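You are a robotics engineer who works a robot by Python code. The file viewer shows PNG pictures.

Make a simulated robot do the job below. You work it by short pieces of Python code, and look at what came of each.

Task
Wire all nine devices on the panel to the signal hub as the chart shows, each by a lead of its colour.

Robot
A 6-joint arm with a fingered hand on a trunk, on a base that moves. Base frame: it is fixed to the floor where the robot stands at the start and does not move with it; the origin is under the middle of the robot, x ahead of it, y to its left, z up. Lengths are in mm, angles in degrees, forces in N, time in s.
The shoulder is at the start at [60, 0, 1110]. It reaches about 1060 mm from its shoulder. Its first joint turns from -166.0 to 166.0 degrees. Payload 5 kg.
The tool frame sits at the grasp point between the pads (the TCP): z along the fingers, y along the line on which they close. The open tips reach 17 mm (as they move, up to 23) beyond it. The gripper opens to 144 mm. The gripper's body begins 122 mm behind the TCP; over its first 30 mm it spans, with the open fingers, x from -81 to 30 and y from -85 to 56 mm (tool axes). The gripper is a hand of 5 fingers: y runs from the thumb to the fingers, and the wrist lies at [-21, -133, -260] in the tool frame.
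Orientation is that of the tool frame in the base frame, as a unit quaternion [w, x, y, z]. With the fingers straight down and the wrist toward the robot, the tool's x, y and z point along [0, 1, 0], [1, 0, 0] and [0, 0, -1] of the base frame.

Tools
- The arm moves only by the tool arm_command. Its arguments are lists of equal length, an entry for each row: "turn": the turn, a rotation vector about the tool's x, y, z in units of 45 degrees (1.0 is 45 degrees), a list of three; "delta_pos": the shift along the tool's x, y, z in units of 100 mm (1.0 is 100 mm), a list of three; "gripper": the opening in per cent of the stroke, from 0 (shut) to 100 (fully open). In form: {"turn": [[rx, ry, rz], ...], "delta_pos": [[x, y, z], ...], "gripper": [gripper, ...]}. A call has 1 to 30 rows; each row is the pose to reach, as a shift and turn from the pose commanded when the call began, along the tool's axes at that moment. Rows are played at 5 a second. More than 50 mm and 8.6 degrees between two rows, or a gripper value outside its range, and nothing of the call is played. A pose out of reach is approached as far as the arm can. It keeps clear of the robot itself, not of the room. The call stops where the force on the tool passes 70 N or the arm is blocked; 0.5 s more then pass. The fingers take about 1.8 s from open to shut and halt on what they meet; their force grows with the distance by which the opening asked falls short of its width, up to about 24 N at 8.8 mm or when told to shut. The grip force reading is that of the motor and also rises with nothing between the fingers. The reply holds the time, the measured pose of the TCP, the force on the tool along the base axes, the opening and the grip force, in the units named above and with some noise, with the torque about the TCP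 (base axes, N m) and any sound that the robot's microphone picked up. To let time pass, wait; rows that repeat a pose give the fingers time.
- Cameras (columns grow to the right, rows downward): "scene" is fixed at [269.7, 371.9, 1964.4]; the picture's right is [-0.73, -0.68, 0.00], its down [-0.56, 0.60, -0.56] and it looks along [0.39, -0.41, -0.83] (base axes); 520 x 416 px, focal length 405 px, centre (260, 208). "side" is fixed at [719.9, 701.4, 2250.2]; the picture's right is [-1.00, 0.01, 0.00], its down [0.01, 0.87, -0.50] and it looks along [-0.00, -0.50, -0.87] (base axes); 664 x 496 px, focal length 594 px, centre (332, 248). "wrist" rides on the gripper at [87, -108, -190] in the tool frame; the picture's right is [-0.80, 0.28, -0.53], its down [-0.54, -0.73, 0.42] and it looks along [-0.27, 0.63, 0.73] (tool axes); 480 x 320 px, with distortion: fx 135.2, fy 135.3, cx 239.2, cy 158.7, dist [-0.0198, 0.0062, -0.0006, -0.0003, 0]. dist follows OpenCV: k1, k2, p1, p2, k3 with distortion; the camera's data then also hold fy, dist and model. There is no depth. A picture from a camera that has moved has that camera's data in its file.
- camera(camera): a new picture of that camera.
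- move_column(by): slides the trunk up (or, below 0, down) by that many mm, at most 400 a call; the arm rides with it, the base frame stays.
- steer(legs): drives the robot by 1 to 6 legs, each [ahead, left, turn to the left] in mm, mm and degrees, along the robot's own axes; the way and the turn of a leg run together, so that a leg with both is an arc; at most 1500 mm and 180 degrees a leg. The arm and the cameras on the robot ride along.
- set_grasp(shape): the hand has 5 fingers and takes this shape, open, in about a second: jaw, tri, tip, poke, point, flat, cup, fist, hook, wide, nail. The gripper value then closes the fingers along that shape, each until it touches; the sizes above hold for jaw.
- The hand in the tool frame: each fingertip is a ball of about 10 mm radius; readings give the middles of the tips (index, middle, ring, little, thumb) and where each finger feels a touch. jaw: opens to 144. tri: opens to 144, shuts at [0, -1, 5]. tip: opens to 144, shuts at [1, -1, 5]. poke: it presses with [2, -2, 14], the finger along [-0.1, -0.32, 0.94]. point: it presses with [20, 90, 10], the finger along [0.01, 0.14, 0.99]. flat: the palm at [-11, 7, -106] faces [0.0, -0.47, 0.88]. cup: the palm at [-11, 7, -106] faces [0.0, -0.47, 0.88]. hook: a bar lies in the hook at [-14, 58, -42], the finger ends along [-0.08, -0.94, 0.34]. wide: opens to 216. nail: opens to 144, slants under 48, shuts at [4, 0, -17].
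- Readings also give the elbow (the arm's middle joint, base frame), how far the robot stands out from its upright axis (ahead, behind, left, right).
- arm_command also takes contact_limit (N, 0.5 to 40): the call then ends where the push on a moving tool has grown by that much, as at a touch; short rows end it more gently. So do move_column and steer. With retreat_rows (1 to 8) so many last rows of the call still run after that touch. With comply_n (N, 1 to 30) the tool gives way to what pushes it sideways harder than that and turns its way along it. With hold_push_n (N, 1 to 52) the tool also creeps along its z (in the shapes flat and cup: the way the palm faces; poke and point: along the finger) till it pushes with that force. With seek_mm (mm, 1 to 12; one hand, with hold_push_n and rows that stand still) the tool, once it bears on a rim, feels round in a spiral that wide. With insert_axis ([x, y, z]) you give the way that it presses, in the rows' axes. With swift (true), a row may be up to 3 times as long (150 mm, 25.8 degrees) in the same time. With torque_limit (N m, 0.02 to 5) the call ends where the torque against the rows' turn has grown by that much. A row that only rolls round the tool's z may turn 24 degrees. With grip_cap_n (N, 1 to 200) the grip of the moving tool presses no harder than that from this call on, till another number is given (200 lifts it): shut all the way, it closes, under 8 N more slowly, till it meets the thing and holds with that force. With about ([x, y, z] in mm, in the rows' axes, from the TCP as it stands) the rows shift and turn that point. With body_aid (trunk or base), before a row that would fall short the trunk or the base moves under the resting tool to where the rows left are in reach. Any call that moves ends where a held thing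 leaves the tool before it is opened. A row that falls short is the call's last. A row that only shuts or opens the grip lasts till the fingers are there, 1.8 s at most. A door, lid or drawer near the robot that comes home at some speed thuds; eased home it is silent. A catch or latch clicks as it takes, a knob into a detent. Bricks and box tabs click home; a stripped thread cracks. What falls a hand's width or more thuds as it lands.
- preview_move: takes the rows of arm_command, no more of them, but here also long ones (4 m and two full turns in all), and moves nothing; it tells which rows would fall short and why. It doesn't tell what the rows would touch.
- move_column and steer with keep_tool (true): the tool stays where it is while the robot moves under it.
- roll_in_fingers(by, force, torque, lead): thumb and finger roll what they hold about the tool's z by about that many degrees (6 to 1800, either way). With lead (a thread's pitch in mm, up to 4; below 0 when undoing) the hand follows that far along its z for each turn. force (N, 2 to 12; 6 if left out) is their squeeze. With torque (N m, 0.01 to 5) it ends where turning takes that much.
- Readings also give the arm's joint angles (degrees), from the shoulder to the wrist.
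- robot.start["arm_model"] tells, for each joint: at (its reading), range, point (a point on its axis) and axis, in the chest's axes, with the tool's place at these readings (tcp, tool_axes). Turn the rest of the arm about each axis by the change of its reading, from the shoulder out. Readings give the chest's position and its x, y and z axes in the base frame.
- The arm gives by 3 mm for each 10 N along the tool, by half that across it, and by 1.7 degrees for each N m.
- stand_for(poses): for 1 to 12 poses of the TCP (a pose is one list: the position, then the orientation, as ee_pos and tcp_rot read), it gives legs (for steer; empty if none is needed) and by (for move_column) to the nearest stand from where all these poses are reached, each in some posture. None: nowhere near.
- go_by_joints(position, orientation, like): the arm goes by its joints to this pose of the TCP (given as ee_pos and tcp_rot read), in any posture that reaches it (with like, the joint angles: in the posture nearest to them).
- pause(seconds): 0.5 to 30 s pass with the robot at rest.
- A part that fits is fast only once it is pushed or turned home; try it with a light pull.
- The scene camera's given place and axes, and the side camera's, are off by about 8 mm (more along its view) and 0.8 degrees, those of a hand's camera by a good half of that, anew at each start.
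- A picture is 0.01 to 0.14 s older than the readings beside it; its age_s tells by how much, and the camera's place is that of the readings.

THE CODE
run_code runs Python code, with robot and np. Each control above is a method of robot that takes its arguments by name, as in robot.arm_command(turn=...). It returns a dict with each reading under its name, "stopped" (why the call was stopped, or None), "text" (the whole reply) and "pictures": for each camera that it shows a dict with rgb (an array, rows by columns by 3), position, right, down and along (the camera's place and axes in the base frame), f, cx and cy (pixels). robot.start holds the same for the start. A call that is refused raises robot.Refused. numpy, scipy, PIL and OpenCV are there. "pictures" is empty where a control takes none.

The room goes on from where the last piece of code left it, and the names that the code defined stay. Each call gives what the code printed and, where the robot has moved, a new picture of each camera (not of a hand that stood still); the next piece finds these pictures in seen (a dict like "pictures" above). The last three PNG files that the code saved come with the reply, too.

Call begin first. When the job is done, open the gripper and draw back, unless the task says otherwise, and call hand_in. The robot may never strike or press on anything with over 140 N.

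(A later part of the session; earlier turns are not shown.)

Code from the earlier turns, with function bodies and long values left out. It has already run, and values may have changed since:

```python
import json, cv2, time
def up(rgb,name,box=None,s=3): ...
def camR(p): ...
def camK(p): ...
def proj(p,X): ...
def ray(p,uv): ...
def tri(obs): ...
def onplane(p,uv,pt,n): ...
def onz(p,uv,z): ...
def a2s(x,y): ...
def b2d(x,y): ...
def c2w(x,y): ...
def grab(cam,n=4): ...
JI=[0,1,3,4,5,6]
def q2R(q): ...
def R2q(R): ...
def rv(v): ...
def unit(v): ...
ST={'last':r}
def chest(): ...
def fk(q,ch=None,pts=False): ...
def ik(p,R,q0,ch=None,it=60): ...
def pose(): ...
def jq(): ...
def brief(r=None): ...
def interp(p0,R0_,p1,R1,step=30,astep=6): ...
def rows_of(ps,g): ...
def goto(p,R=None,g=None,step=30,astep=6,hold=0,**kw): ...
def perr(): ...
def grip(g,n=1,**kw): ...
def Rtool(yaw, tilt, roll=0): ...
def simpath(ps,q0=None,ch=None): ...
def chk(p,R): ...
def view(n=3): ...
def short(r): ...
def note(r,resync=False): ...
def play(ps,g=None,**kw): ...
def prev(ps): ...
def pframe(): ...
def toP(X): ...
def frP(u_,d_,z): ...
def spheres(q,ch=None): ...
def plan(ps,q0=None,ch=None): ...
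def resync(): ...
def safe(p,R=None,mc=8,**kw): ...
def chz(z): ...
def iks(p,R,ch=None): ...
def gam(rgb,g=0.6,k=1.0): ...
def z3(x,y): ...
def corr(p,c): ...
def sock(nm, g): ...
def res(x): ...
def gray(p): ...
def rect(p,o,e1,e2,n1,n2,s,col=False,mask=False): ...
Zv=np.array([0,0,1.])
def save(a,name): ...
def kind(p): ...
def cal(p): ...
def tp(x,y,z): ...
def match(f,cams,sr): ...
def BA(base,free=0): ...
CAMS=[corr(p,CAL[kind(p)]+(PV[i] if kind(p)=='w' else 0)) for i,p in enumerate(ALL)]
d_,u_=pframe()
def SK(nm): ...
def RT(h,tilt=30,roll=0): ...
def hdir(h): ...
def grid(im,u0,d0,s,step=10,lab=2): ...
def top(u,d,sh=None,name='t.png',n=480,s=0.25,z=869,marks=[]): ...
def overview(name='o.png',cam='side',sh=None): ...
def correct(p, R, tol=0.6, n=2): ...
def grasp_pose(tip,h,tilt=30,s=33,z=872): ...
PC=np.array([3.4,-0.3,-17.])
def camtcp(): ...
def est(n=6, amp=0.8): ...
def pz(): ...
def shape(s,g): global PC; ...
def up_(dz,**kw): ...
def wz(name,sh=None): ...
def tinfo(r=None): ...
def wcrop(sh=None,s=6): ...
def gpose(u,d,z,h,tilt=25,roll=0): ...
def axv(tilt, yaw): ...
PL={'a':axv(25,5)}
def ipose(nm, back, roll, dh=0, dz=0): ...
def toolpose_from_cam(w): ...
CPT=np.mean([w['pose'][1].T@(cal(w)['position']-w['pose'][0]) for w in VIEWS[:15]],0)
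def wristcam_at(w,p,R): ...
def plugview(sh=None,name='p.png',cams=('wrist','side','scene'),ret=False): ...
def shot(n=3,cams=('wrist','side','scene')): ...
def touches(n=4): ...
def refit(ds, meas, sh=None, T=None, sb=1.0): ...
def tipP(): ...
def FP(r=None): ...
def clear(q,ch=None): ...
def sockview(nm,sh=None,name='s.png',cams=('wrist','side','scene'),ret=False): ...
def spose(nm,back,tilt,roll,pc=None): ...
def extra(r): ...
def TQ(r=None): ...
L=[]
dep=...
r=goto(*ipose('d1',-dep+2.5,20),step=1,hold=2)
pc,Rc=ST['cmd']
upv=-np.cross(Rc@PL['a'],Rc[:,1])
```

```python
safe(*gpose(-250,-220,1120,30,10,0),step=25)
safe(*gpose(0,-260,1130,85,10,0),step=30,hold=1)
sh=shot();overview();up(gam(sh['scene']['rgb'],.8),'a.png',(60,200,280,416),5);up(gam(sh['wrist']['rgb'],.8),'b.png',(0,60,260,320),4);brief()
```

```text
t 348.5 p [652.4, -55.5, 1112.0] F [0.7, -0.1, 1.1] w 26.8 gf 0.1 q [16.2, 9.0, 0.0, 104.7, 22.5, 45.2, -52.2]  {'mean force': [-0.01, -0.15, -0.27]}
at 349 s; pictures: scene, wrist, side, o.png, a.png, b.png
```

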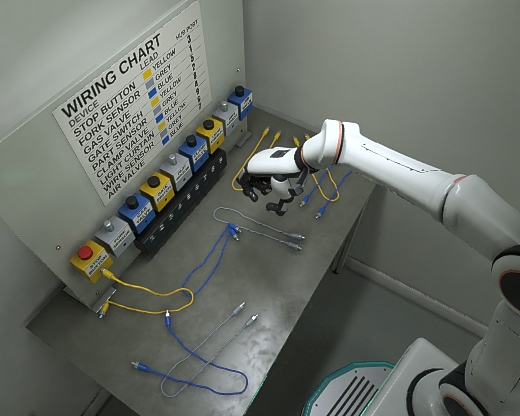

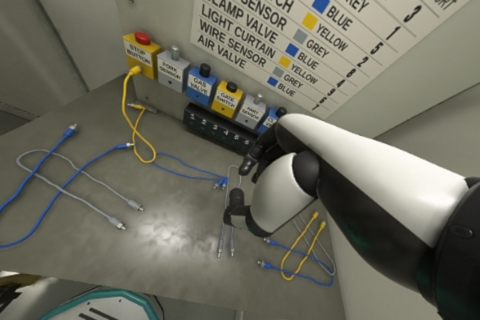

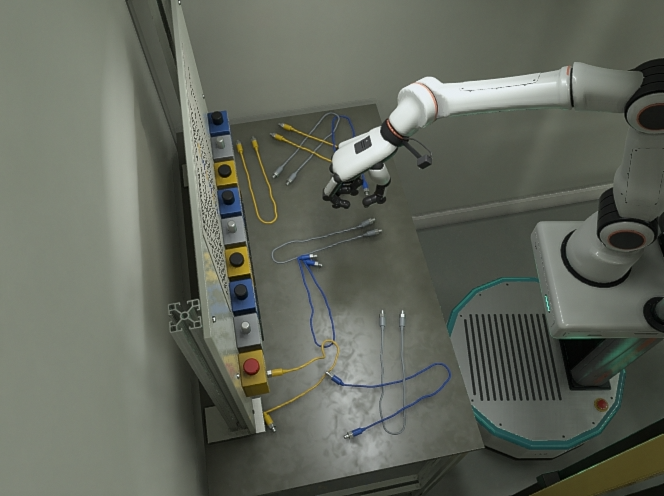

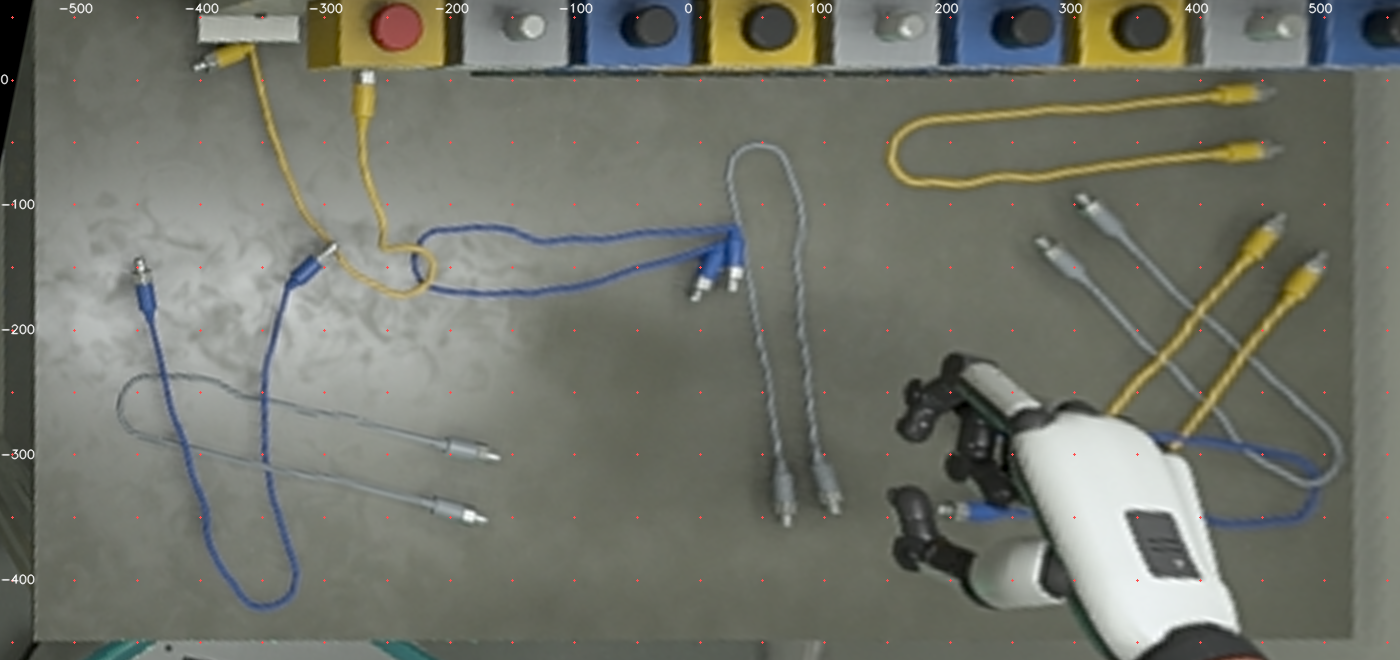

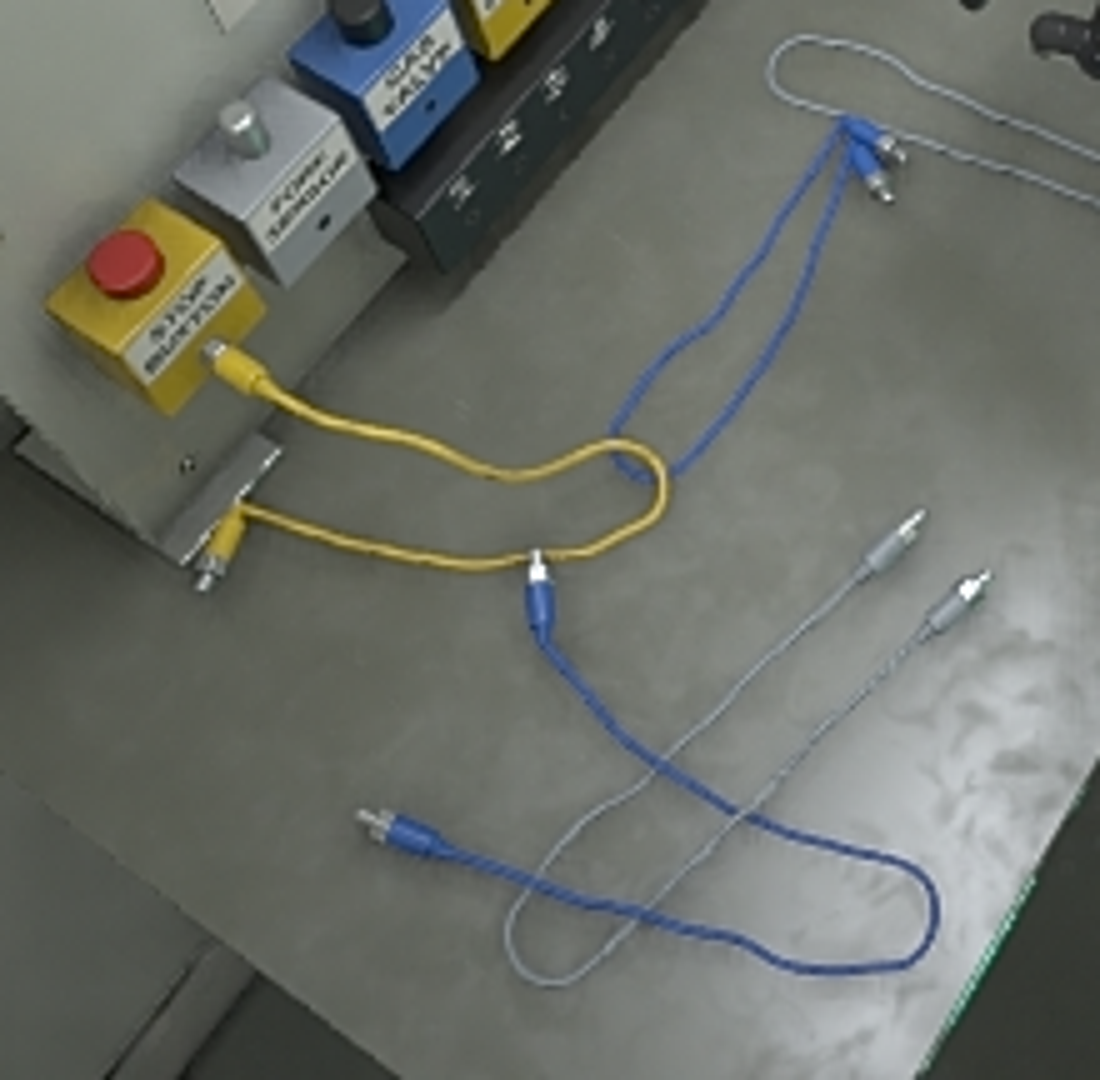

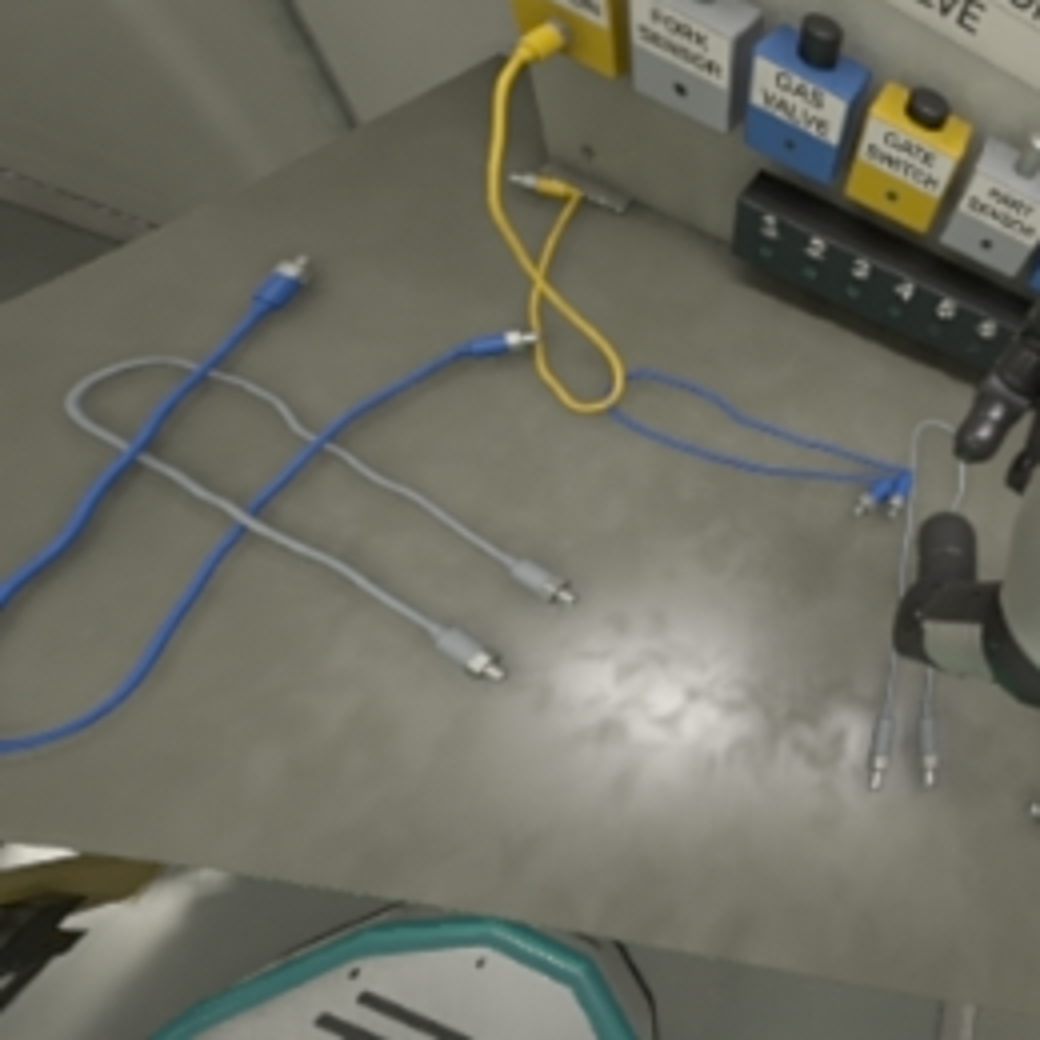

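```python
print('base',toP(np.array([1.2,-0.5,0])))
def chb(u,d,z): return frP(u,d,z),chest()[1]
def okq(q): return q[1]>-12 and 12<q[3]<135 and 14<abs(q[5])<150 and abs(q[4])<158 and abs(q[6])<166
for (u,d) in [(-190,-295),(65,-330),(10,-150)]:
  for bu,bd,z in [(-180,-890,1180),(-180,-800,1180),(-180,-800,1050)]:
    for tilt in (22,5):
      s=''
      for h in range(-180,180,15):
        so=[q for q in iks(*gpose(u,d,872,h,tilt),chb(bu,bd,z)) if okq(q)]
        s+=('P' if any(q[5]>0 for q in so) else ('n' if so else '.'))
      print((u,d),(bu,bd,z),tilt,s[:12],s[12:])
```

```text
base [-178.4 -888.5    0. ]
(-190, -295) (-180, -890, 1180) 22 PPPnnnPPPPPP PnnnnPPPPPPP
(-190, -295) (-180, -890, 1180) 5 PPPnnPPPPPPP PPPPPnPPPPPP
(-190, -295) (-180, -800, 1180) 22 PPPPnn....nn n......PPPPP
(-190, -295) (-180, -800, 1180) 5 PPnnnnPPPPPP PP......PPPP
(-190, -295) (-180, -800, 1050) 22 PPPnnnPPPPPP .......PPPPP
(-190, -295) (-180, -800, 1050) 5 PPnnnPPPPPPP PP......PPPP
(65, -330) (-180, -890, 1180) 22 PnnnPPPPPPPn nnnPPPPPPPPP
(65, -330) (-180, -890, 1180) 5 PnnPPPPPPPPP PPPPnPPPPPPP
(65, -330) (-180, -800, 1180) 22 Pnnn..PPPnn. ....PPPPPPPP
(65, -330) (-180, -800, 1180) 5 nnnPPPPPPPPP P....PPPPPPP
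(65, -330) (-180, -800, 1050) 22 PnnnPPPPPPP. .....PPPPPPP
(65, -330) (-180, -800, 1050) 5 nnnPPPPPPPPP P....PPPPPPP
(10, -150) (-180, -890, 1180) 22 ........PPPP PPP.PPPPPP..
(10, -150) (-180, -890, 1180) 5 .........PPP PPPP..PPPPPP
(10, -150) (-180, -800, 1180) 22 .....PPPPPPP PnnnPPPPPPPP
(10, -150) (-180, -800, 1180) 5 PnnPPPPPPPPP PPPP..PPPPPP
(10, -150) (-180, -800, 1050) 22 ......PPPPPP PP..PPPPPPPP
(10, -150) (-180, -800, 1050) 5 Pnn...PPPPPP PPPP.PPPPPPP
at 349 s; pictures: none, as the robot has not moved
```

```python
def cur_w():
    p,R=ST['cmd'];c=toP(p+R@PC);y=R[:,1]
    return c,R
def route(ws,start=None,step=20,astep=5):
    # ws: (u,d,z,h,tilt,roll) of the pinch point, blended in these terms
    ps=[];ws=[np.array(list(w)+[0]*(6-len(w)),float) for w in ws]
    if start is not None: ps+=interp(*start,*gpose(*ws[0]),step,astep)
    for a,b in zip(ws[:-1],ws[1:]):
        n=max(1,int(np.ceil(max(np.linalg.norm(b[:3]-a[:3])/step,np.linalg.norm(b[3:]-a[3:])/astep))))
        ps+=[gpose(*(a+(b-a)*i/n)) for i in range(1,n+1)]
    return ps
def test(ps,q0=None,ch=None,v=True):
    qs,e,mj,c=plan(ps,q0,ch)
    if v: print('err %.1f step %.0f'%(e,mj),c,'\n   min',qs.min(0)[JI].round(),'max',qs.max(0)[JI].round(),'end',qs[-1][JI].round())
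    return qs,(e<1 and mj<22 and qs[:,1].min()>-14),c
def run(ps,mc=5,cl=None,**kw):
    qs,ok,c=test(ps,v=False)
    if not ok or min(c.values())<mc: test(ps);raise RuntimeError('plan fails')
    for i in range(0,len(ps),30):
        t=prev(ps[i:i+30])
        if 'every row is in reach' not in t: print('PREVIEW',t); raise RuntimeError('not in reach')
        r=play(ps[i:i+30],**(dict(contact_limit=cl) if cl else {}),**kw)
        if r['stopped'] or short(r): brief(r); raise RuntimeError('stopped')
        if 'heard' in r: print('HEARD',r['heard'])
    return r
W1=[(0,-260,1130,85,10),(-60,-290,1050,40,5),(-190,-300,1000,-30,10),(-197,-345,940,-103,22),(-197,-345,872,-103,22)]
qs,ok,c=test(route(W1,ST['cmd']))
W2=[(-197,-345,872,-103,22),(-197,-345,915,-103,22),(-180,-200,930,-30,22),(-168,-100,930,0,22,30),(-168,-22,930,0,22,30),(-168,-22,930,0,22,55)]
test(route(W2),qs[-1]);
```

```text
err 12.1 step 17 {'table': 7, 'dev': 135, 'hub': 179, 'chart': 182, 'wall': 435, 'back': 285} 
   min [-28.   3.  76. -65.  25. -53.] max [ 17.  55. 122.  23. 121. 172.] end [-21.  55.  76. -39. 112. 172.]
err 7.4 step 10 {'table': 22, 'dev': 0, 'hub': 14, 'chart': 39, 'wall': 557, 'back': 142} 
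   min [-28.  39.  60. -67.  44.  69.] max [ -3.  57.  90.   8. 118. 172.] end [-3. 57. 60.  8. 59. 69.]
at 349 s; pictures: none, as the robot has not moved
```

```python
def margin(qs):
    return min((166-np.abs(qs[:,6])).min(),(160-np.abs(qs[:,4])).min(),(155-np.abs(qs[:,5])).min(),(np.abs(qs[:,5])-10).min()*1.5,(qs[:,1]+14).min()*1.5,(qs[:,3]-18).min(),(135-qs[:,3]).min())
def scan(ws,us=(-180,-60,60,170),ds=(-890,-810),zs=(940,1020,1100,1175),n=6):
    ps=[gpose(*ws[0])]+route(ws,step=60,astep=12);out=[]
    for bu in us:
      for bd in ds:
        for z in zs:
          ch=chb(bu,bd,z)
          so=[q for q in iks(*ps[-1],ch) if q[5]>0]
          if not so: continue
          qs,e,mj=simpath(ps[::-1],so[0],ch)
          if e<1 and mj<45: out.append((round(margin(qs)),bu,bd,z,qs[-1][JI].round().tolist()))
    out.sort(reverse=True)
    for o in out[:n]: print(o)
    return out
t0=time.time();o=scan(W2,us=(-180,-100));print(time.time()-t0)
```

```text
(3, -180, -810, 940, [-22.0, 26.0, 91.0, -50.0, 133.0, 163.0])
(3, -180, -890, 1020, [-21.0, 43.0, 75.0, -50.0, 130.0, 163.0])
(-1, -100, -890, 1020, [-27.0, 46.0, 70.0, -48.0, 134.0, 167.0])
(-2, -100, -810, 940, [-29.0, 29.0, 87.0, -47.0, 135.0, 168.0])
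(-5, -180, -890, 1100, [-21.0, 50.0, 76.0, -43.0, 118.0, 171.0])
(-7, -180, -890, 940, [-21.0, 39.0, 71.0, -62.0, 147.0, 151.0])
4.801783084869385
at 349 s; pictures: none, as the robot has not moved
```

```python
def trunk(z):
    dz=z-chest()[0][2]
    if abs(dz)>8:
        c=ST['cmd'];r=note(robot.move_column(by=float(dz),keep_tool=True),True)
        if r['stopped']: brief();raise RuntimeError('trunk')
trunk(1035)
run(route([(0,-260,1100,85,10),(-60,-270,1020,40,5),(-190,-280,980,-30,10),(-225,-330,925,-95,22)],ST['cmd'],step=30,astep=7));brief()
est(4);sh=shot();top(-190,-322)
```

```text
t 357.6 p [541.1, 147.7, 906.9] F [1.2, -0.4, 0.0] w 26.8 gf 0.0 q [-24.6, 43.1, 0.0, 70.1, -58.9, 139.7, 152.7]  {"joints allow a turn about the tool's z of": [10.0, -200.0]}
at 361 s; pictures: scene, wrist, side, t.png
```

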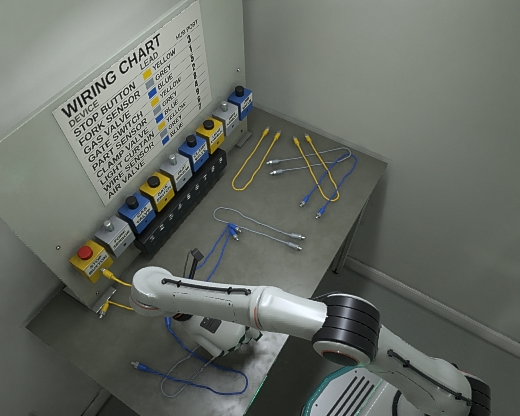

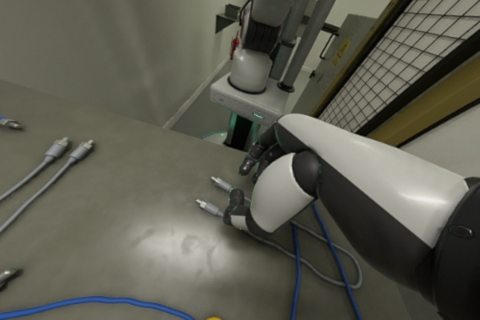

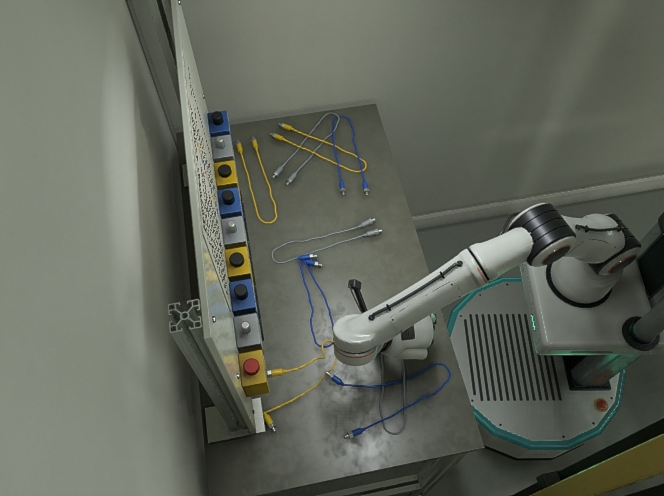

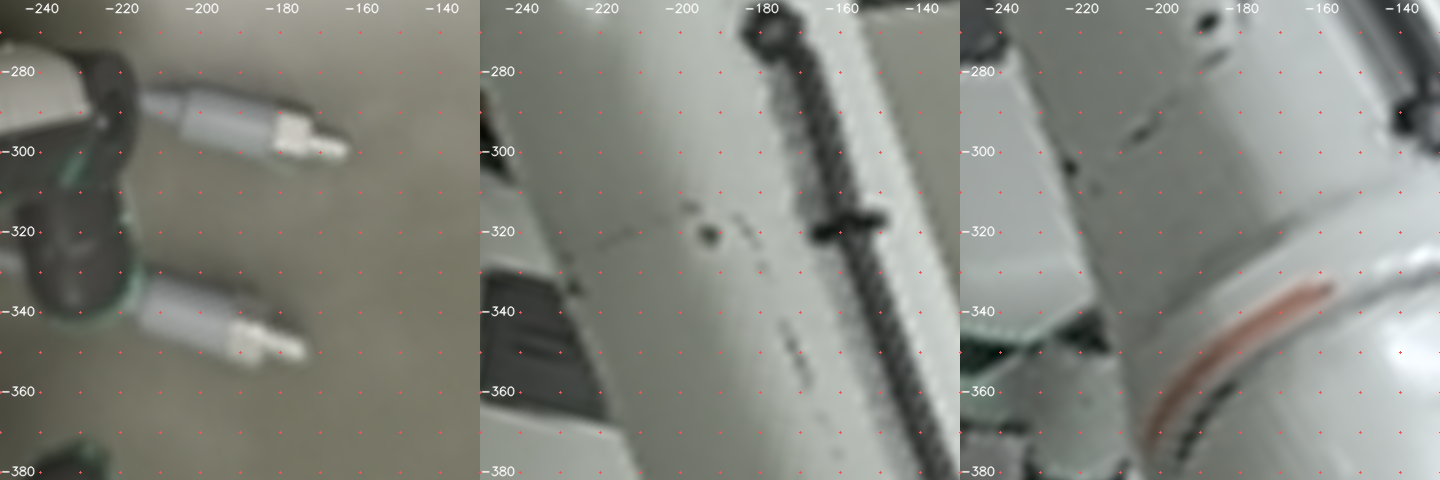

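```python
def pinch_w(tip,h,z,hh=None,tilt=24,s=32,dy=0):
    c=toP(frP(tip[0],tip[1],0)-hdir(h)*s+hdir(h-90)*dy);return (c[0],c[1],z,h if hh is None else hh,tilt,0)
def spread(tip,h,hh=None,tilt=24,op=52,g0=15,dy=0,s=32):
    z=pz()[2]
    if z<925: up_(925-z,step=12)
    shape('tip',g0)
    w=lambda z:gpose(*pinch_w(tip,h,z,hh,tilt,s,dy))
    safe(*w(900),step=15,hold=1,mc=-20);est(3);goto(*w(892))
    r=goto(*w(874.8),step=2,contact_limit=4);print('spread',r['stopped'] and 'touched',r.get('touch'),pz())
    if pz()[2]<881:
        if r['stopped']: up_(1)
        r=robot.arm_command(**rows_of([ST['cmd']]*12,np.linspace(g0+3,op,12)));note(r);ST['grip']=op;print(r['gripper_width'],r.get('touch'),r['contact_force'])
    up_(45,step=10);shape('nail',18)
def hover(tip,h,hh=None,tilt=24,back=18,z=905,name='t.png',mc=-20):
    safe(*gpose(*pinch_w(tip,h,z,hh,tilt,32+back,12)),step=15,hold=1,mc=mc);est(3);look(tip,h,name)
def look(tip,h,name='t.png'):
    sh=shot();sh['wrist']=wristcam_at(sh['wrist'],*sh['cmd']);c=pinch_w(tip,h,0,s=25);top(round(c[0]),round(c[1]),sh,name)
spread((-163,-300),-104,-98);hover((-163,-300),-104,-98);brief()
```

```text
spread None None [-194.6 -291.3  875. ]
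72.8 None [-0.6, -0.5, -0.3]
t 382.6 p [573.7, 142.1, 887.9] F [-0.4, -0.6, -0.1] w 25.1 gf 0.1 q [-23.1, 50.5, 0.0, 60.7, -64.0, 145.4, 150.1]  {'mean force': [-0.16, 0.01, 0.1]}
at 383 s; pictures: scene, wrist, side, t.png
```

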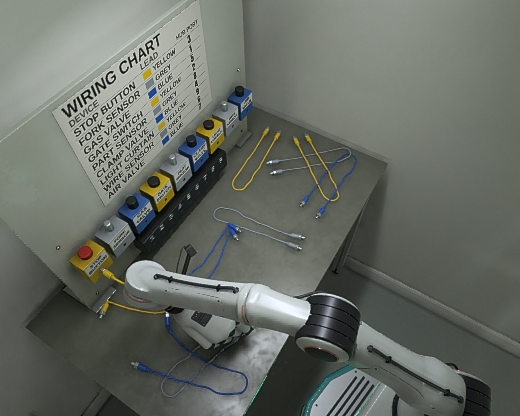

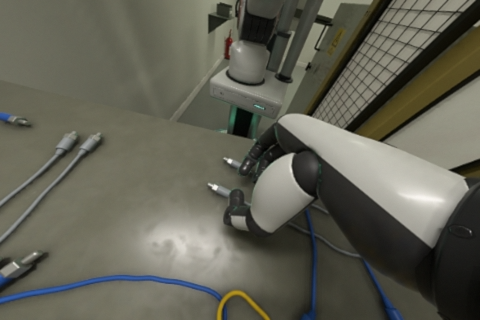

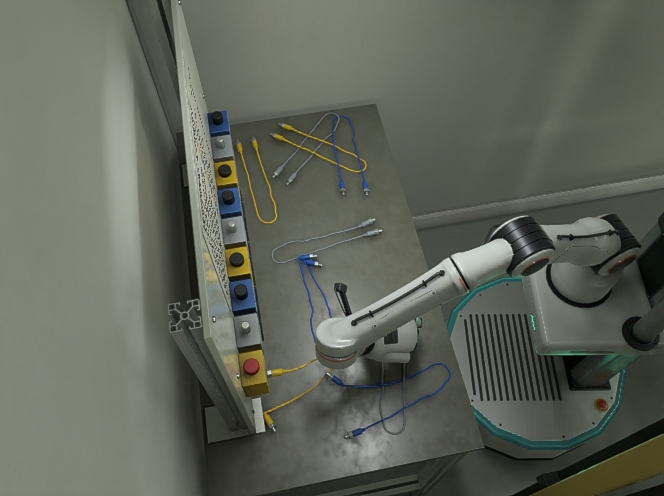

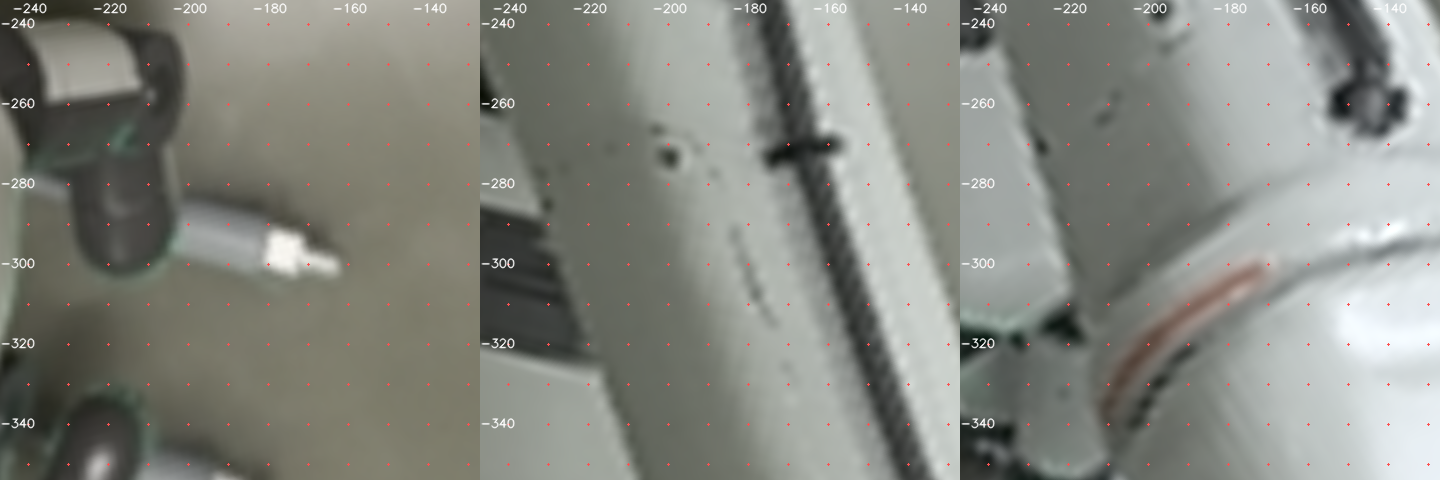

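```python
def hover(tip,h,hh=None,tilt=24,back=14,z=903,name='t.png',mc=-20):
    safe(*gpose(*pinch_w(tip,h,z,hh,tilt,32+back,-6)),step=15,hold=1,mc=mc);est(3);look(tip,h,name)
def pick(tip,h,hh=None,tilt=24,s=32,push=4,g0=18):
    w=lambda z:gpose(*pinch_w(tip,h,z,hh,tilt,s))
    grip(g0);safe(*w(893),step=10,hold=1,mc=-25);est(3);goto(*w(888))
    r=goto(*w(865),step=2,contact_limit=3);z=pz()[2];print('down',r.get('touch'),pz())
    if z>874.2: print('TOO HIGH');look(tip,h);return False
    R=ST['cmd'][1];ST['pick']=(tip,h,hh,tilt,s)
    r=grip(0,3,grip_cap_n=6,hold_push_n=push,insert_axis=(R.T@[0,0,-1]).tolist());ST['cmd']=pose();tinfo()
    if not 6<r['gripper_width']<13: look(tip,h);return False
    r=grip(0,4,grip_cap_n=30);tinfo()
    r=up_(14,step=3,hold=2);tinfo()
    if r['stopped'] or r['gripper_width']<3: look(tip,h);return False
    T=touches(2);PL['a']=axv(tilt-1,3);PL['tip']=T.mean(0)+PL['a']*(s-1)+np.cross(PL['a'],[0,1,0])*1.0
    sh=shot();plugview(cams=('wrist',));return True
pick((-162,-301),-104,-99)
```

```text
down None [-193.5 -293.8  872. ]
w 10.0 gf 4.9 tips [5.1, 12.6, -15.9] [2.3, -17.4, -19.0] touch [3.0, 5.8, -13.7] [0.7, -12.2, -13.7] [] F [0.37, -0.03, 3.0] 
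w 6.5 gf 23.6 tips [11.9, 11.1, -16.8] [3.2, -16.3, -18.2] touch [10.5, 5.5, -14.9] [6.6, -9.6, -12.4] [] F [0.46, -0.48, 3.05] 
w 5.9 gf 10.8 tips [5.3, 12.0, -16.1] [3.2, -16.3, -18.2] touch [4.1, 4.1, -14.0] [1.9, -7.8, -15.0] [] F [-0.35, -0.44, -0.25]
at 395 s; pictures: scene, wrist, side, p.png
```

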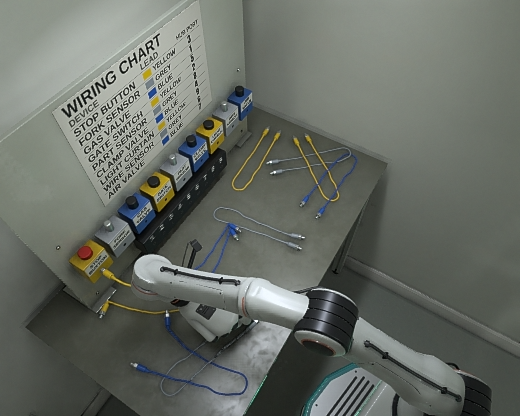

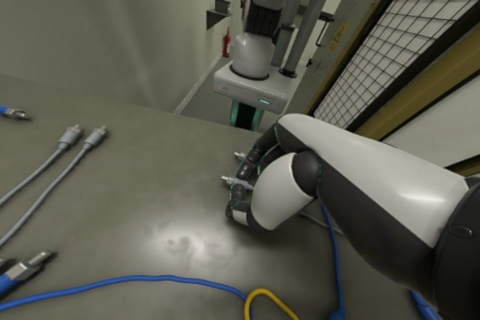

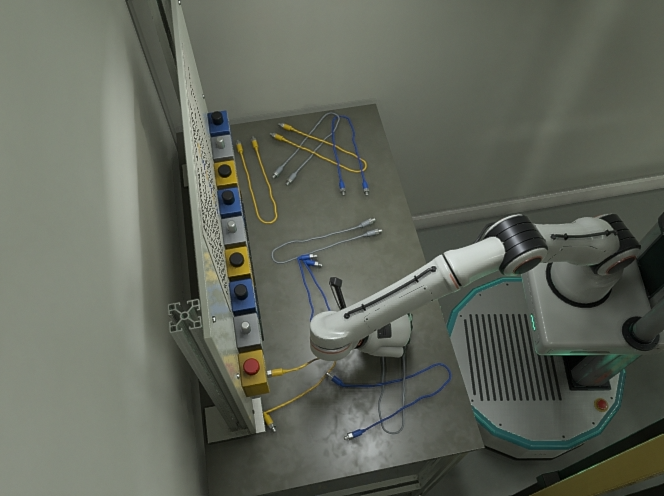

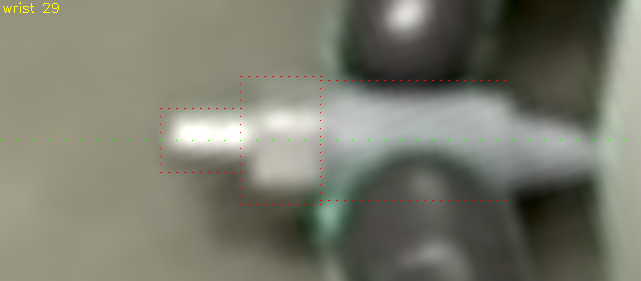

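```python
def pick(tip,h,hh=None,tilt=24,s=32,push=4,g0=18):
    w=lambda z:gpose(*pinch_w(tip,h,z,hh,tilt,s))
    grip(g0);safe(*w(893),step=10,hold=1,mc=-25);est(3);goto(*w(888))
    r=goto(*w(865),step=2,contact_limit=3);z=pz()[2];print('down',r.get('touch'),pz())
    if z>874.2: print('TOO HIGH');look(tip,h);return False
    R=ST['cmd'][1];ST['pick']=(tip,h,hh,tilt,s);ST['w']=pinch_w(tip,h,886,hh,tilt,s)
    r=grip(0,3,grip_cap_n=7,hold_push_n=push,insert_axis=(R.T@[0,0,-1]).tolist());ST['cmd']=pose();tinfo()
    if not 6<r['gripper_width']<13: look(tip,h);return False
    r=up_(7,step=2.5,hold=1)
    if not r['stopped']:
        grip(0,3,grip_cap_n=14);r=grip(0,4,grip_cap_n=30);tinfo()
        r=up_(8,step=3,hold=1)
    if r['stopped'] or r['gripper_width']<3: tinfo();look(tip,h);return False
    T=touches(2);PL['a']=axv(tilt-1,3);PL['tip']=T.mean(0)+PL['a']*(s-1)+np.cross(PL['a'],[0,1,0])*0.5
    return True
def front(nm,roll,back=22):
    safe(*ipose(nm,back,roll),step=10,hold=1,mc=0);est(5);goto(*ipose(nm,back,roll),hold=1)
    ST['T']=touches(3);ST['tgt']=(nm,roll);print('touch',ST['T'].tolist(),'w',ST['last']['gripper_width']);brief()
    sh=shot(4);plugview(cams=('wrist','side'))
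run(route([(-193,-294,915,-99,24),(-170,-230,935,-45,24,5),(-160,-130,935,0,24,25)],ST['cmd'],step=12,astep=4));tinfo()
front('h1',30);overview()
```

```text
w 4.7 gf 10.9 tips [4.8, 10.5, -15.6] [4.1, -16.3, -17.9] touch [4.0, 4.6, -13.7] [2.9, -8.2, -13.5] [] F [-0.1, -0.4, -0.4] 
touch [[3.8666666666666667, 5.1, -10.933333333333332], [1.9333333333333333, -7.566666666666666, -10.799999999999999]] w 4.5
t 408.0 p [825.8, 153.7, 916.2] F [0.1, -0.4, -0.7] w 4.5 gf 10.5 q [-11.7, 40.9, 0.0, 67.1, -29.6, 65.6, 93.3]  {'mean force': [-0.33, 0.27, -0.38], 'touch': [[4.3, 5.6, -10.4], None, None, None, [1.9, -7.7, -10.4]]}
at 409 s; pictures: scene, wrist, side, p.png, o.png
```

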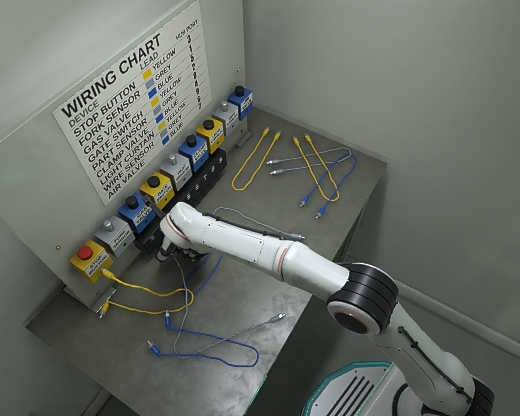

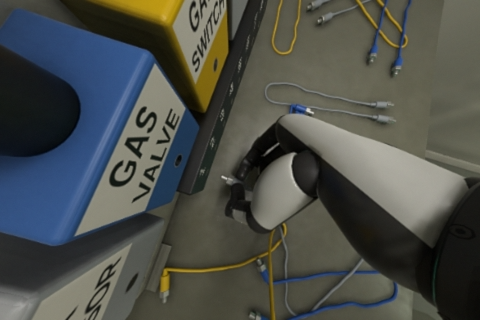

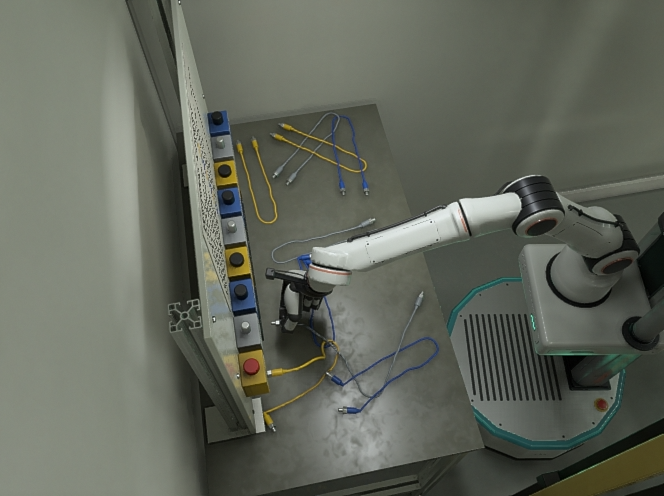

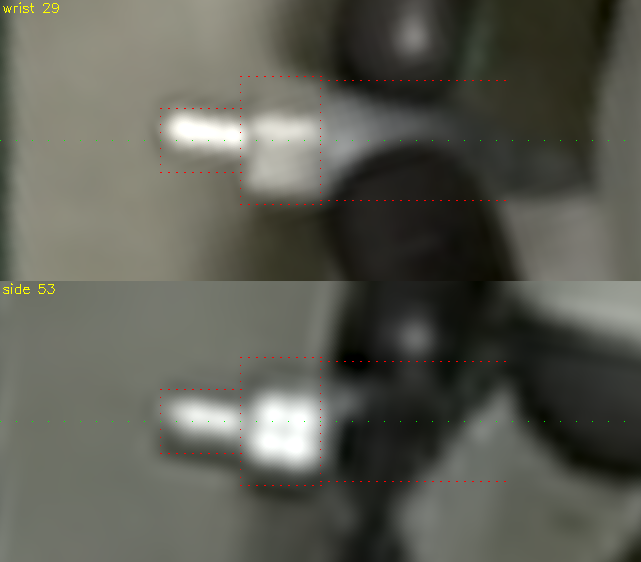

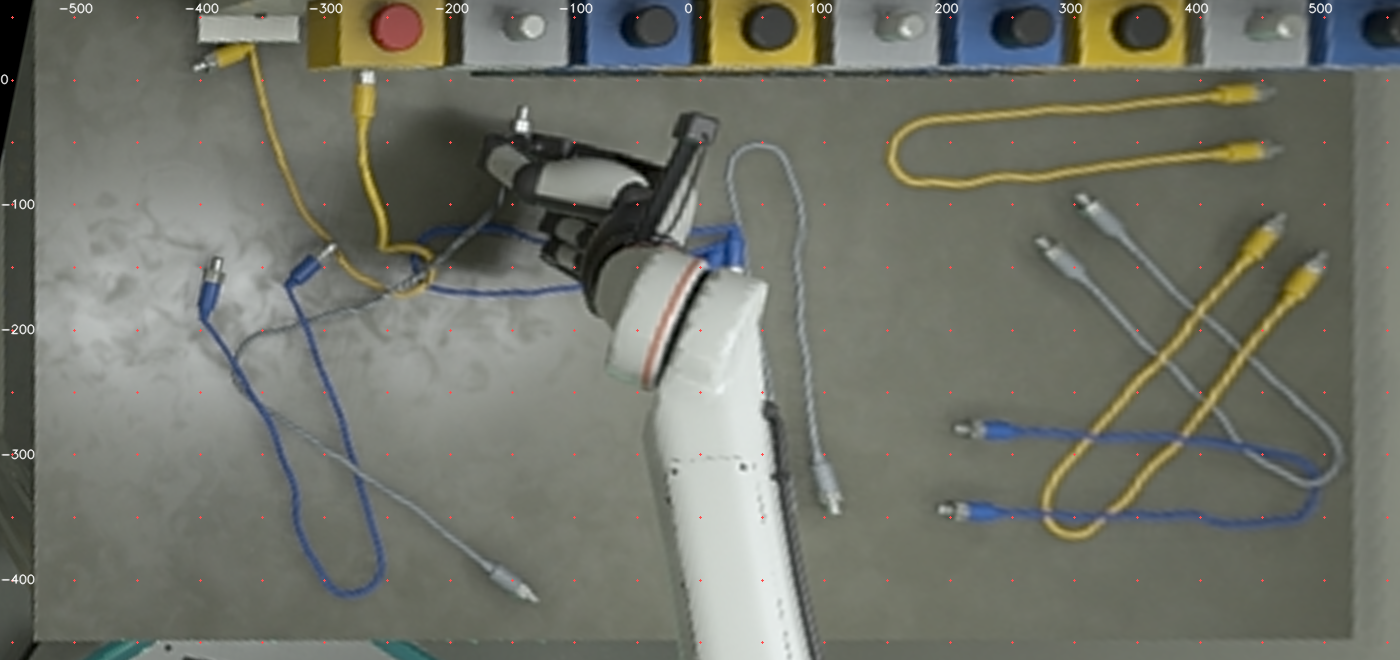

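```python
Sc,Dc=CAMS[16],CAMS[17]
for n,a,b in [('stop',(224,1258),(319,1000)),('fork',(336,1115),(298,858)),('gas',(456,1002),(281,735)),('gate',(567,903),(268,626)),('clamp',(754,692),(237,403))]:
    X,e=tri([(Sc,a2s(*a)),(Dc,b2d(*b))]);print(n,toP(X),e)
L=[rect(CAMS[v],frP(-160,24,1105),u_,-Zv,500,200,0.5,True) for v in (3,14,2)];im=np.vstack([grid(gam(l.clip(0,255)),-160,1105,0.5,10,2) for l in L]);save(im,'a.png')
def fit(ds,w,s=None,dzb=1.0):
    m={'wrist':w}
    if s: m['side']=s
    refit(ds,m,T=ST['T']+np.cross(PL['a'],[0,1,0])*dzb)
    nm,roll=ST['tgt'];p,R=ipose(nm,-5,roll);q,e=ik(p,R,jq());print('cam at 5 deep',toP(p+R@CPT),{k:round(v) for k,v in clear(q).items()},round(e,1))
fit(0.3,[(5,1.0),(15,-0.4),(52,-4.7)],[(5,-0.8),(15,-1.4)])
```

```text
stop [-326.5   25.5 1110. ] [0.2, 0.2]
fork [-245.7   25.2 1126. ] [0.1, 0.1]
gas [-162.7   25.7 1119.7] [0.5, 0.5]
gate [ -81.3   25.2 1110.8] [0.2, 0.2]
clamp [  81.6   24.7 1123.1] [0.1, 0.1]
dy,dz [3.5 3. ] bias [-0.1  0.2] tip [30.2  0.1  1.1] tilt 20.7 yaw -3.4
cam at 5 deep [-163.1  -18.3 1146.8] {'table': 51, 'dev': 19, 'hub': 16, 'chart': 46, 'wall': 609, 'back': 149} 0.0
at 409 s; pictures: a.png
```

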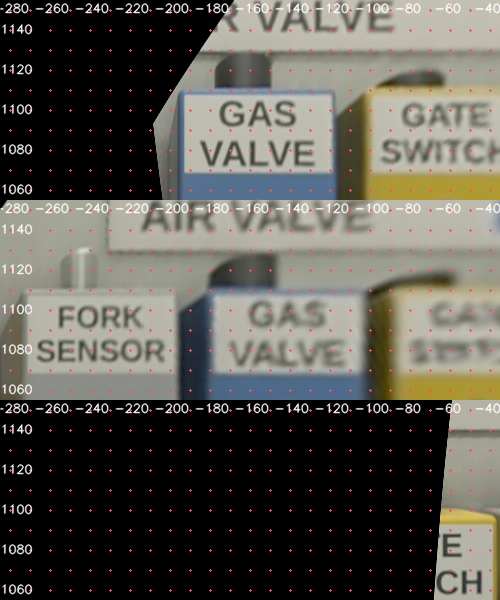

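```python
def enter(fmax=4.3,du=0,dz=0):
    nm,roll=ST['tgt'];P_=lambda b:ipose(nm,b,roll,du,dz)
    goto(*P_(9),step=5,astep=2,hold=1);est(5);goto(*P_(2.5),step=3,hold=1);log=[]
    for k in np.arange(-1.4,7,0.7):
        r=goto(*P_(-k),hold=2);f=FP();log.append('%.1f:%s'%(k,f))
        if 'heard' in r: log.append(r['heard'])
        if r['stopped'] or f[1]<-fmax or r['gripper_width']<2.5 or np.linalg.norm(f)>7: break
    print(' '.join(log));print(tipP());tinfo();ST['dep']=k
    sh=shot();sockview(nm,cams=('wrist','side'))
enter()
```

```text
-1.4:[ 0.1 -0.1 -0.5] -0.7:[-0.3  0.2 -0.7] 0.0:[ 0.4 -0.1 -0.2] 0.7:[-0.1 -0.8 -0.3] 1.4:[ 0.1 -2.2 -0.6] 2.1:[ 0.2 -2.3 -0.6] 2.8:[ 0.2 -4.  -1.4] 3.5:[-0.5 -6.8 -0.4]
[-166.7    1.7  928.8]
w 4.4 gf 23.9 tips [4.7, 12.0, -15.1] [3.0, -15.2, -18.6] touch [1.4, 4.6, -10.0] [1.4, -8.2, -9.1] [] F [-6.8, -0.77, -0.43]
at 420 s; pictures: scene, wrist, side, s.png
```

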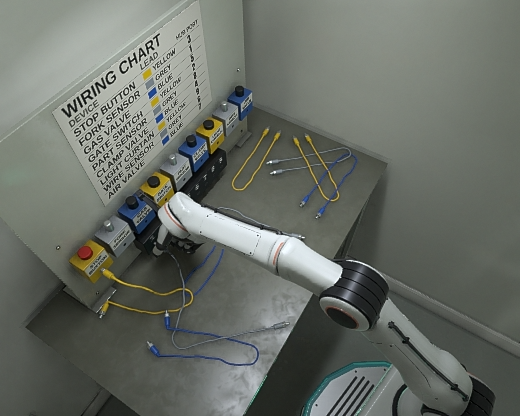

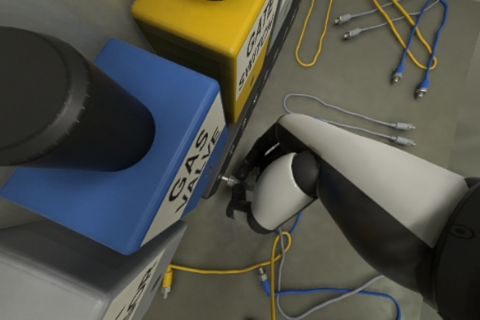

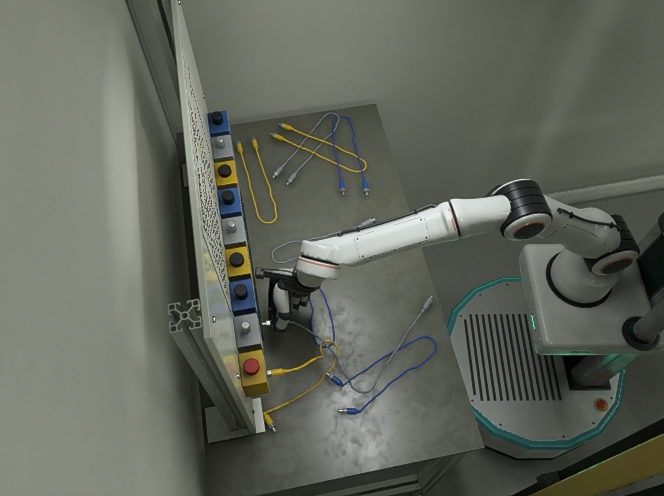

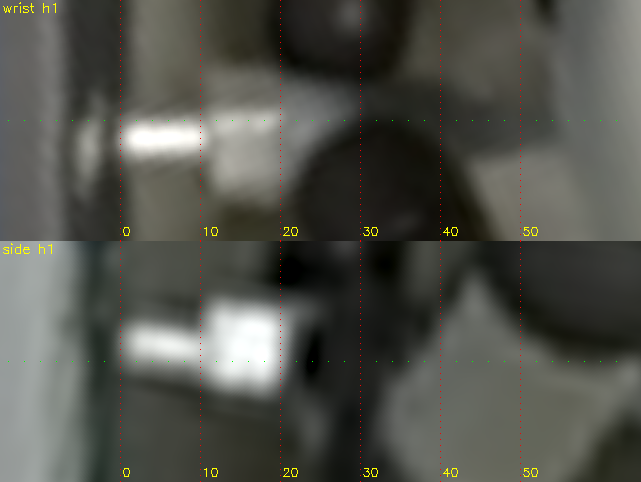

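```python
sh=ST['shot'];print(toP(sh['wrist']['position']),toP(sh['cmd'][0]+sh['cmd'][1]@CPT))
s2=dict(sh);s2['wrist']=wristcam_at(sh['wrist'],sh['cmd'][0]-d_*1.7,sh['cmd'][1]);A=sockview('h1',s2,cams=('wrist',),ret=True);B=plugview(cams=('wrist',),ret=True)
goto(*ipose('h1',6,30),step=3,hold=1);print(est(6));ST['T']=touches(3);print(ST['T'])
sh=shot(6);C=plugview(cams=('wrist','side','scene'),ret=True)
save(np.vstack([A,B]),'a.png');save(C,'p.png')
```

```text
[-163.5  -20.3 1147.5] [-163.1  -19.8 1146.8]
[-0.3 -0.1  0.7]
[[  4.4   5.3 -10.9]
 [  3.2  -7.8 -10.1]]
at 427 s; pictures: scene, wrist, side, a.png, p.png
```

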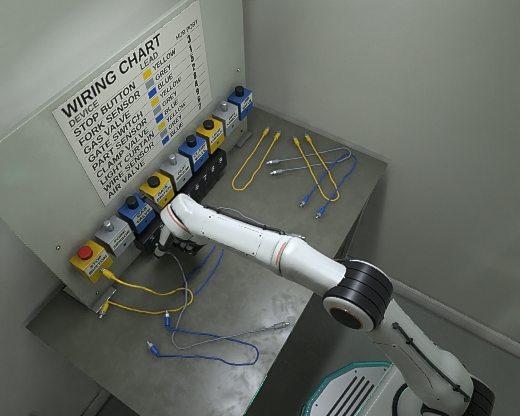

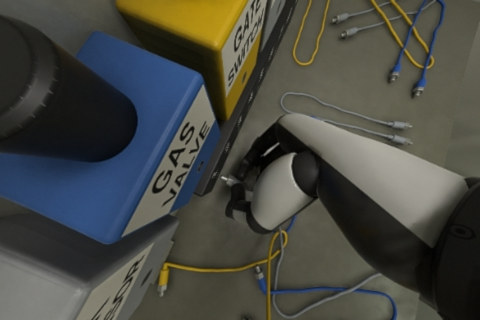

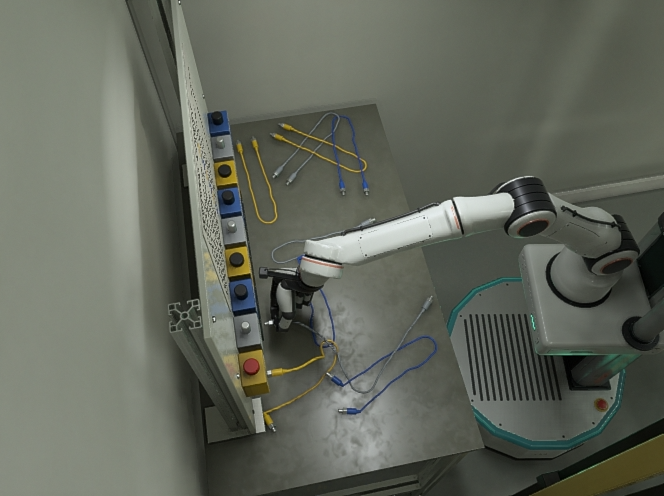

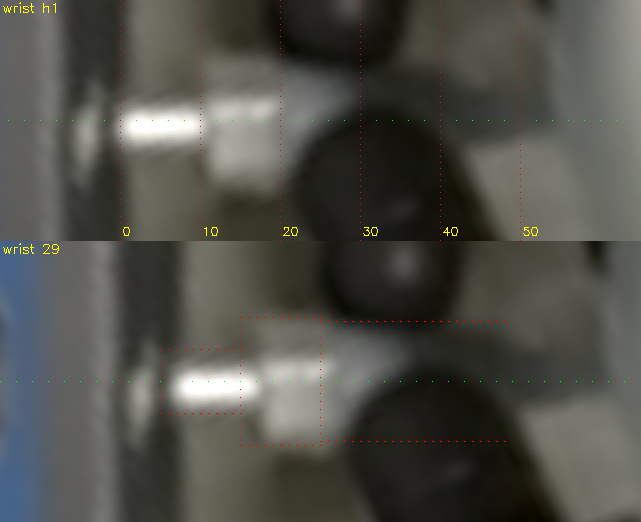

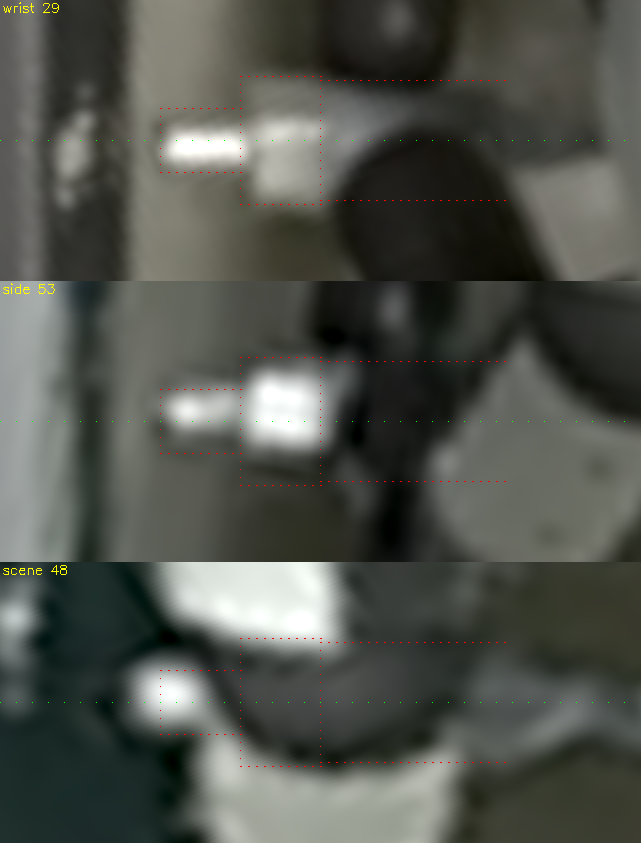

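```python
def refit(ds,meas,sh=None,T=None,sb=0.6,yaw0=2.5,syaw=2.0):
    sh=sh or ST['shot'];a=PL['a'];y=unit(np.array([0,1.,0])-a*a[1]);z=np.cross(a,y);tip=PL['tip']
    A=[];b=[];cams=list(meas);N=4+len(cams)
    def row(v,s,c=None):
        r=np.zeros(N);r[0]=v@y;r[1]=v@z;r[2]=(v@y)*s;r[3]=(v@z)*s
        if c is not None: r[4+cams.index(c)]=1
        return r
    for c in cams:
        for s,t in meas[c]:
            w=1/(0.4 if c=='wrist' else 0.6);A.append(row(sh['E'][c][0],s,c)*w);b.append(t*w)
        r=np.zeros(N);r[4+cams.index(c)]=1/(0.2 if c=='wrist' else sb);A.append(r);b.append(0)
    if T is not None:
        m=T.mean(0);s=(tip-m)@a
        for v,sg in ((y,0.4),(z,0.9)): A.append(row(v,s)/sg);b.append((m-tip)@v/sg)
    sg=np.radians(syaw);r=np.zeros(N);r[2]=1/sg;A.append(r);b.append((np.radians(yaw0)+np.arcsin(a[1]))/sg)
    r=np.zeros(N);r[3]=1/0.25;A.append(r);b.append(0)
    x=np.linalg.lstsq(np.array(A),np.array(b),rcond=None)[0]
    PL['tip']=tip+x[0]*y+x[1]*z-ds*a;PL['a']=unit(a-x[2]*y-x[3]*z);a=PL['a']
    print('dy,dz',x[:2],'bias',x[4:],'tip',PL['tip'],'tilt %.1f yaw %.1f'%(np.degrees(np.arctan2(a[2],a[0])),-np.degrees(np.arcsin(a[1]))))
fit(0.3,[(5,-0.6),(15,0.2),(50,0)],[(5,1.0),(15,1.0)])
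enter()
```

```text
dy,dz [-2.4 -3.8] bias [-0.1 -0. ] tip [31.4 -2.3 -2.5] tilt 13.1 yaw 1.6
cam at 5 deep [-163.3   16.1 1143.3] {'table': 52, 'dev': 5, 'hub': 14, 'chart': 10, 'wall': 609, 'back': 113} 0.0
-1.4:[-0.2 -0.2 -0.1] -0.7:[ 0.   0.2 -0.1] 0.0:[ 0.4 -0.  -0.7] 0.7:[-0.2 -0.1 -0.6] 1.4:[ 0.1 -0.8  0.1] 2.1:[-0.5 -3.6  0.2] 2.8:[-0.5 -7.8  0.1]
[-165.5    1.8  927.3]
w 3.7 gf 24.1 tips [4.7, 12.1, -15.2] [3.5, -16.3, -17.3] touch [0.7, 4.7, -9.9] [1.8, -8.4, -9.0] [] F [-7.76, -1.0, 0.09]
at 438 s; pictures: scene, wrist, side, s.png
```

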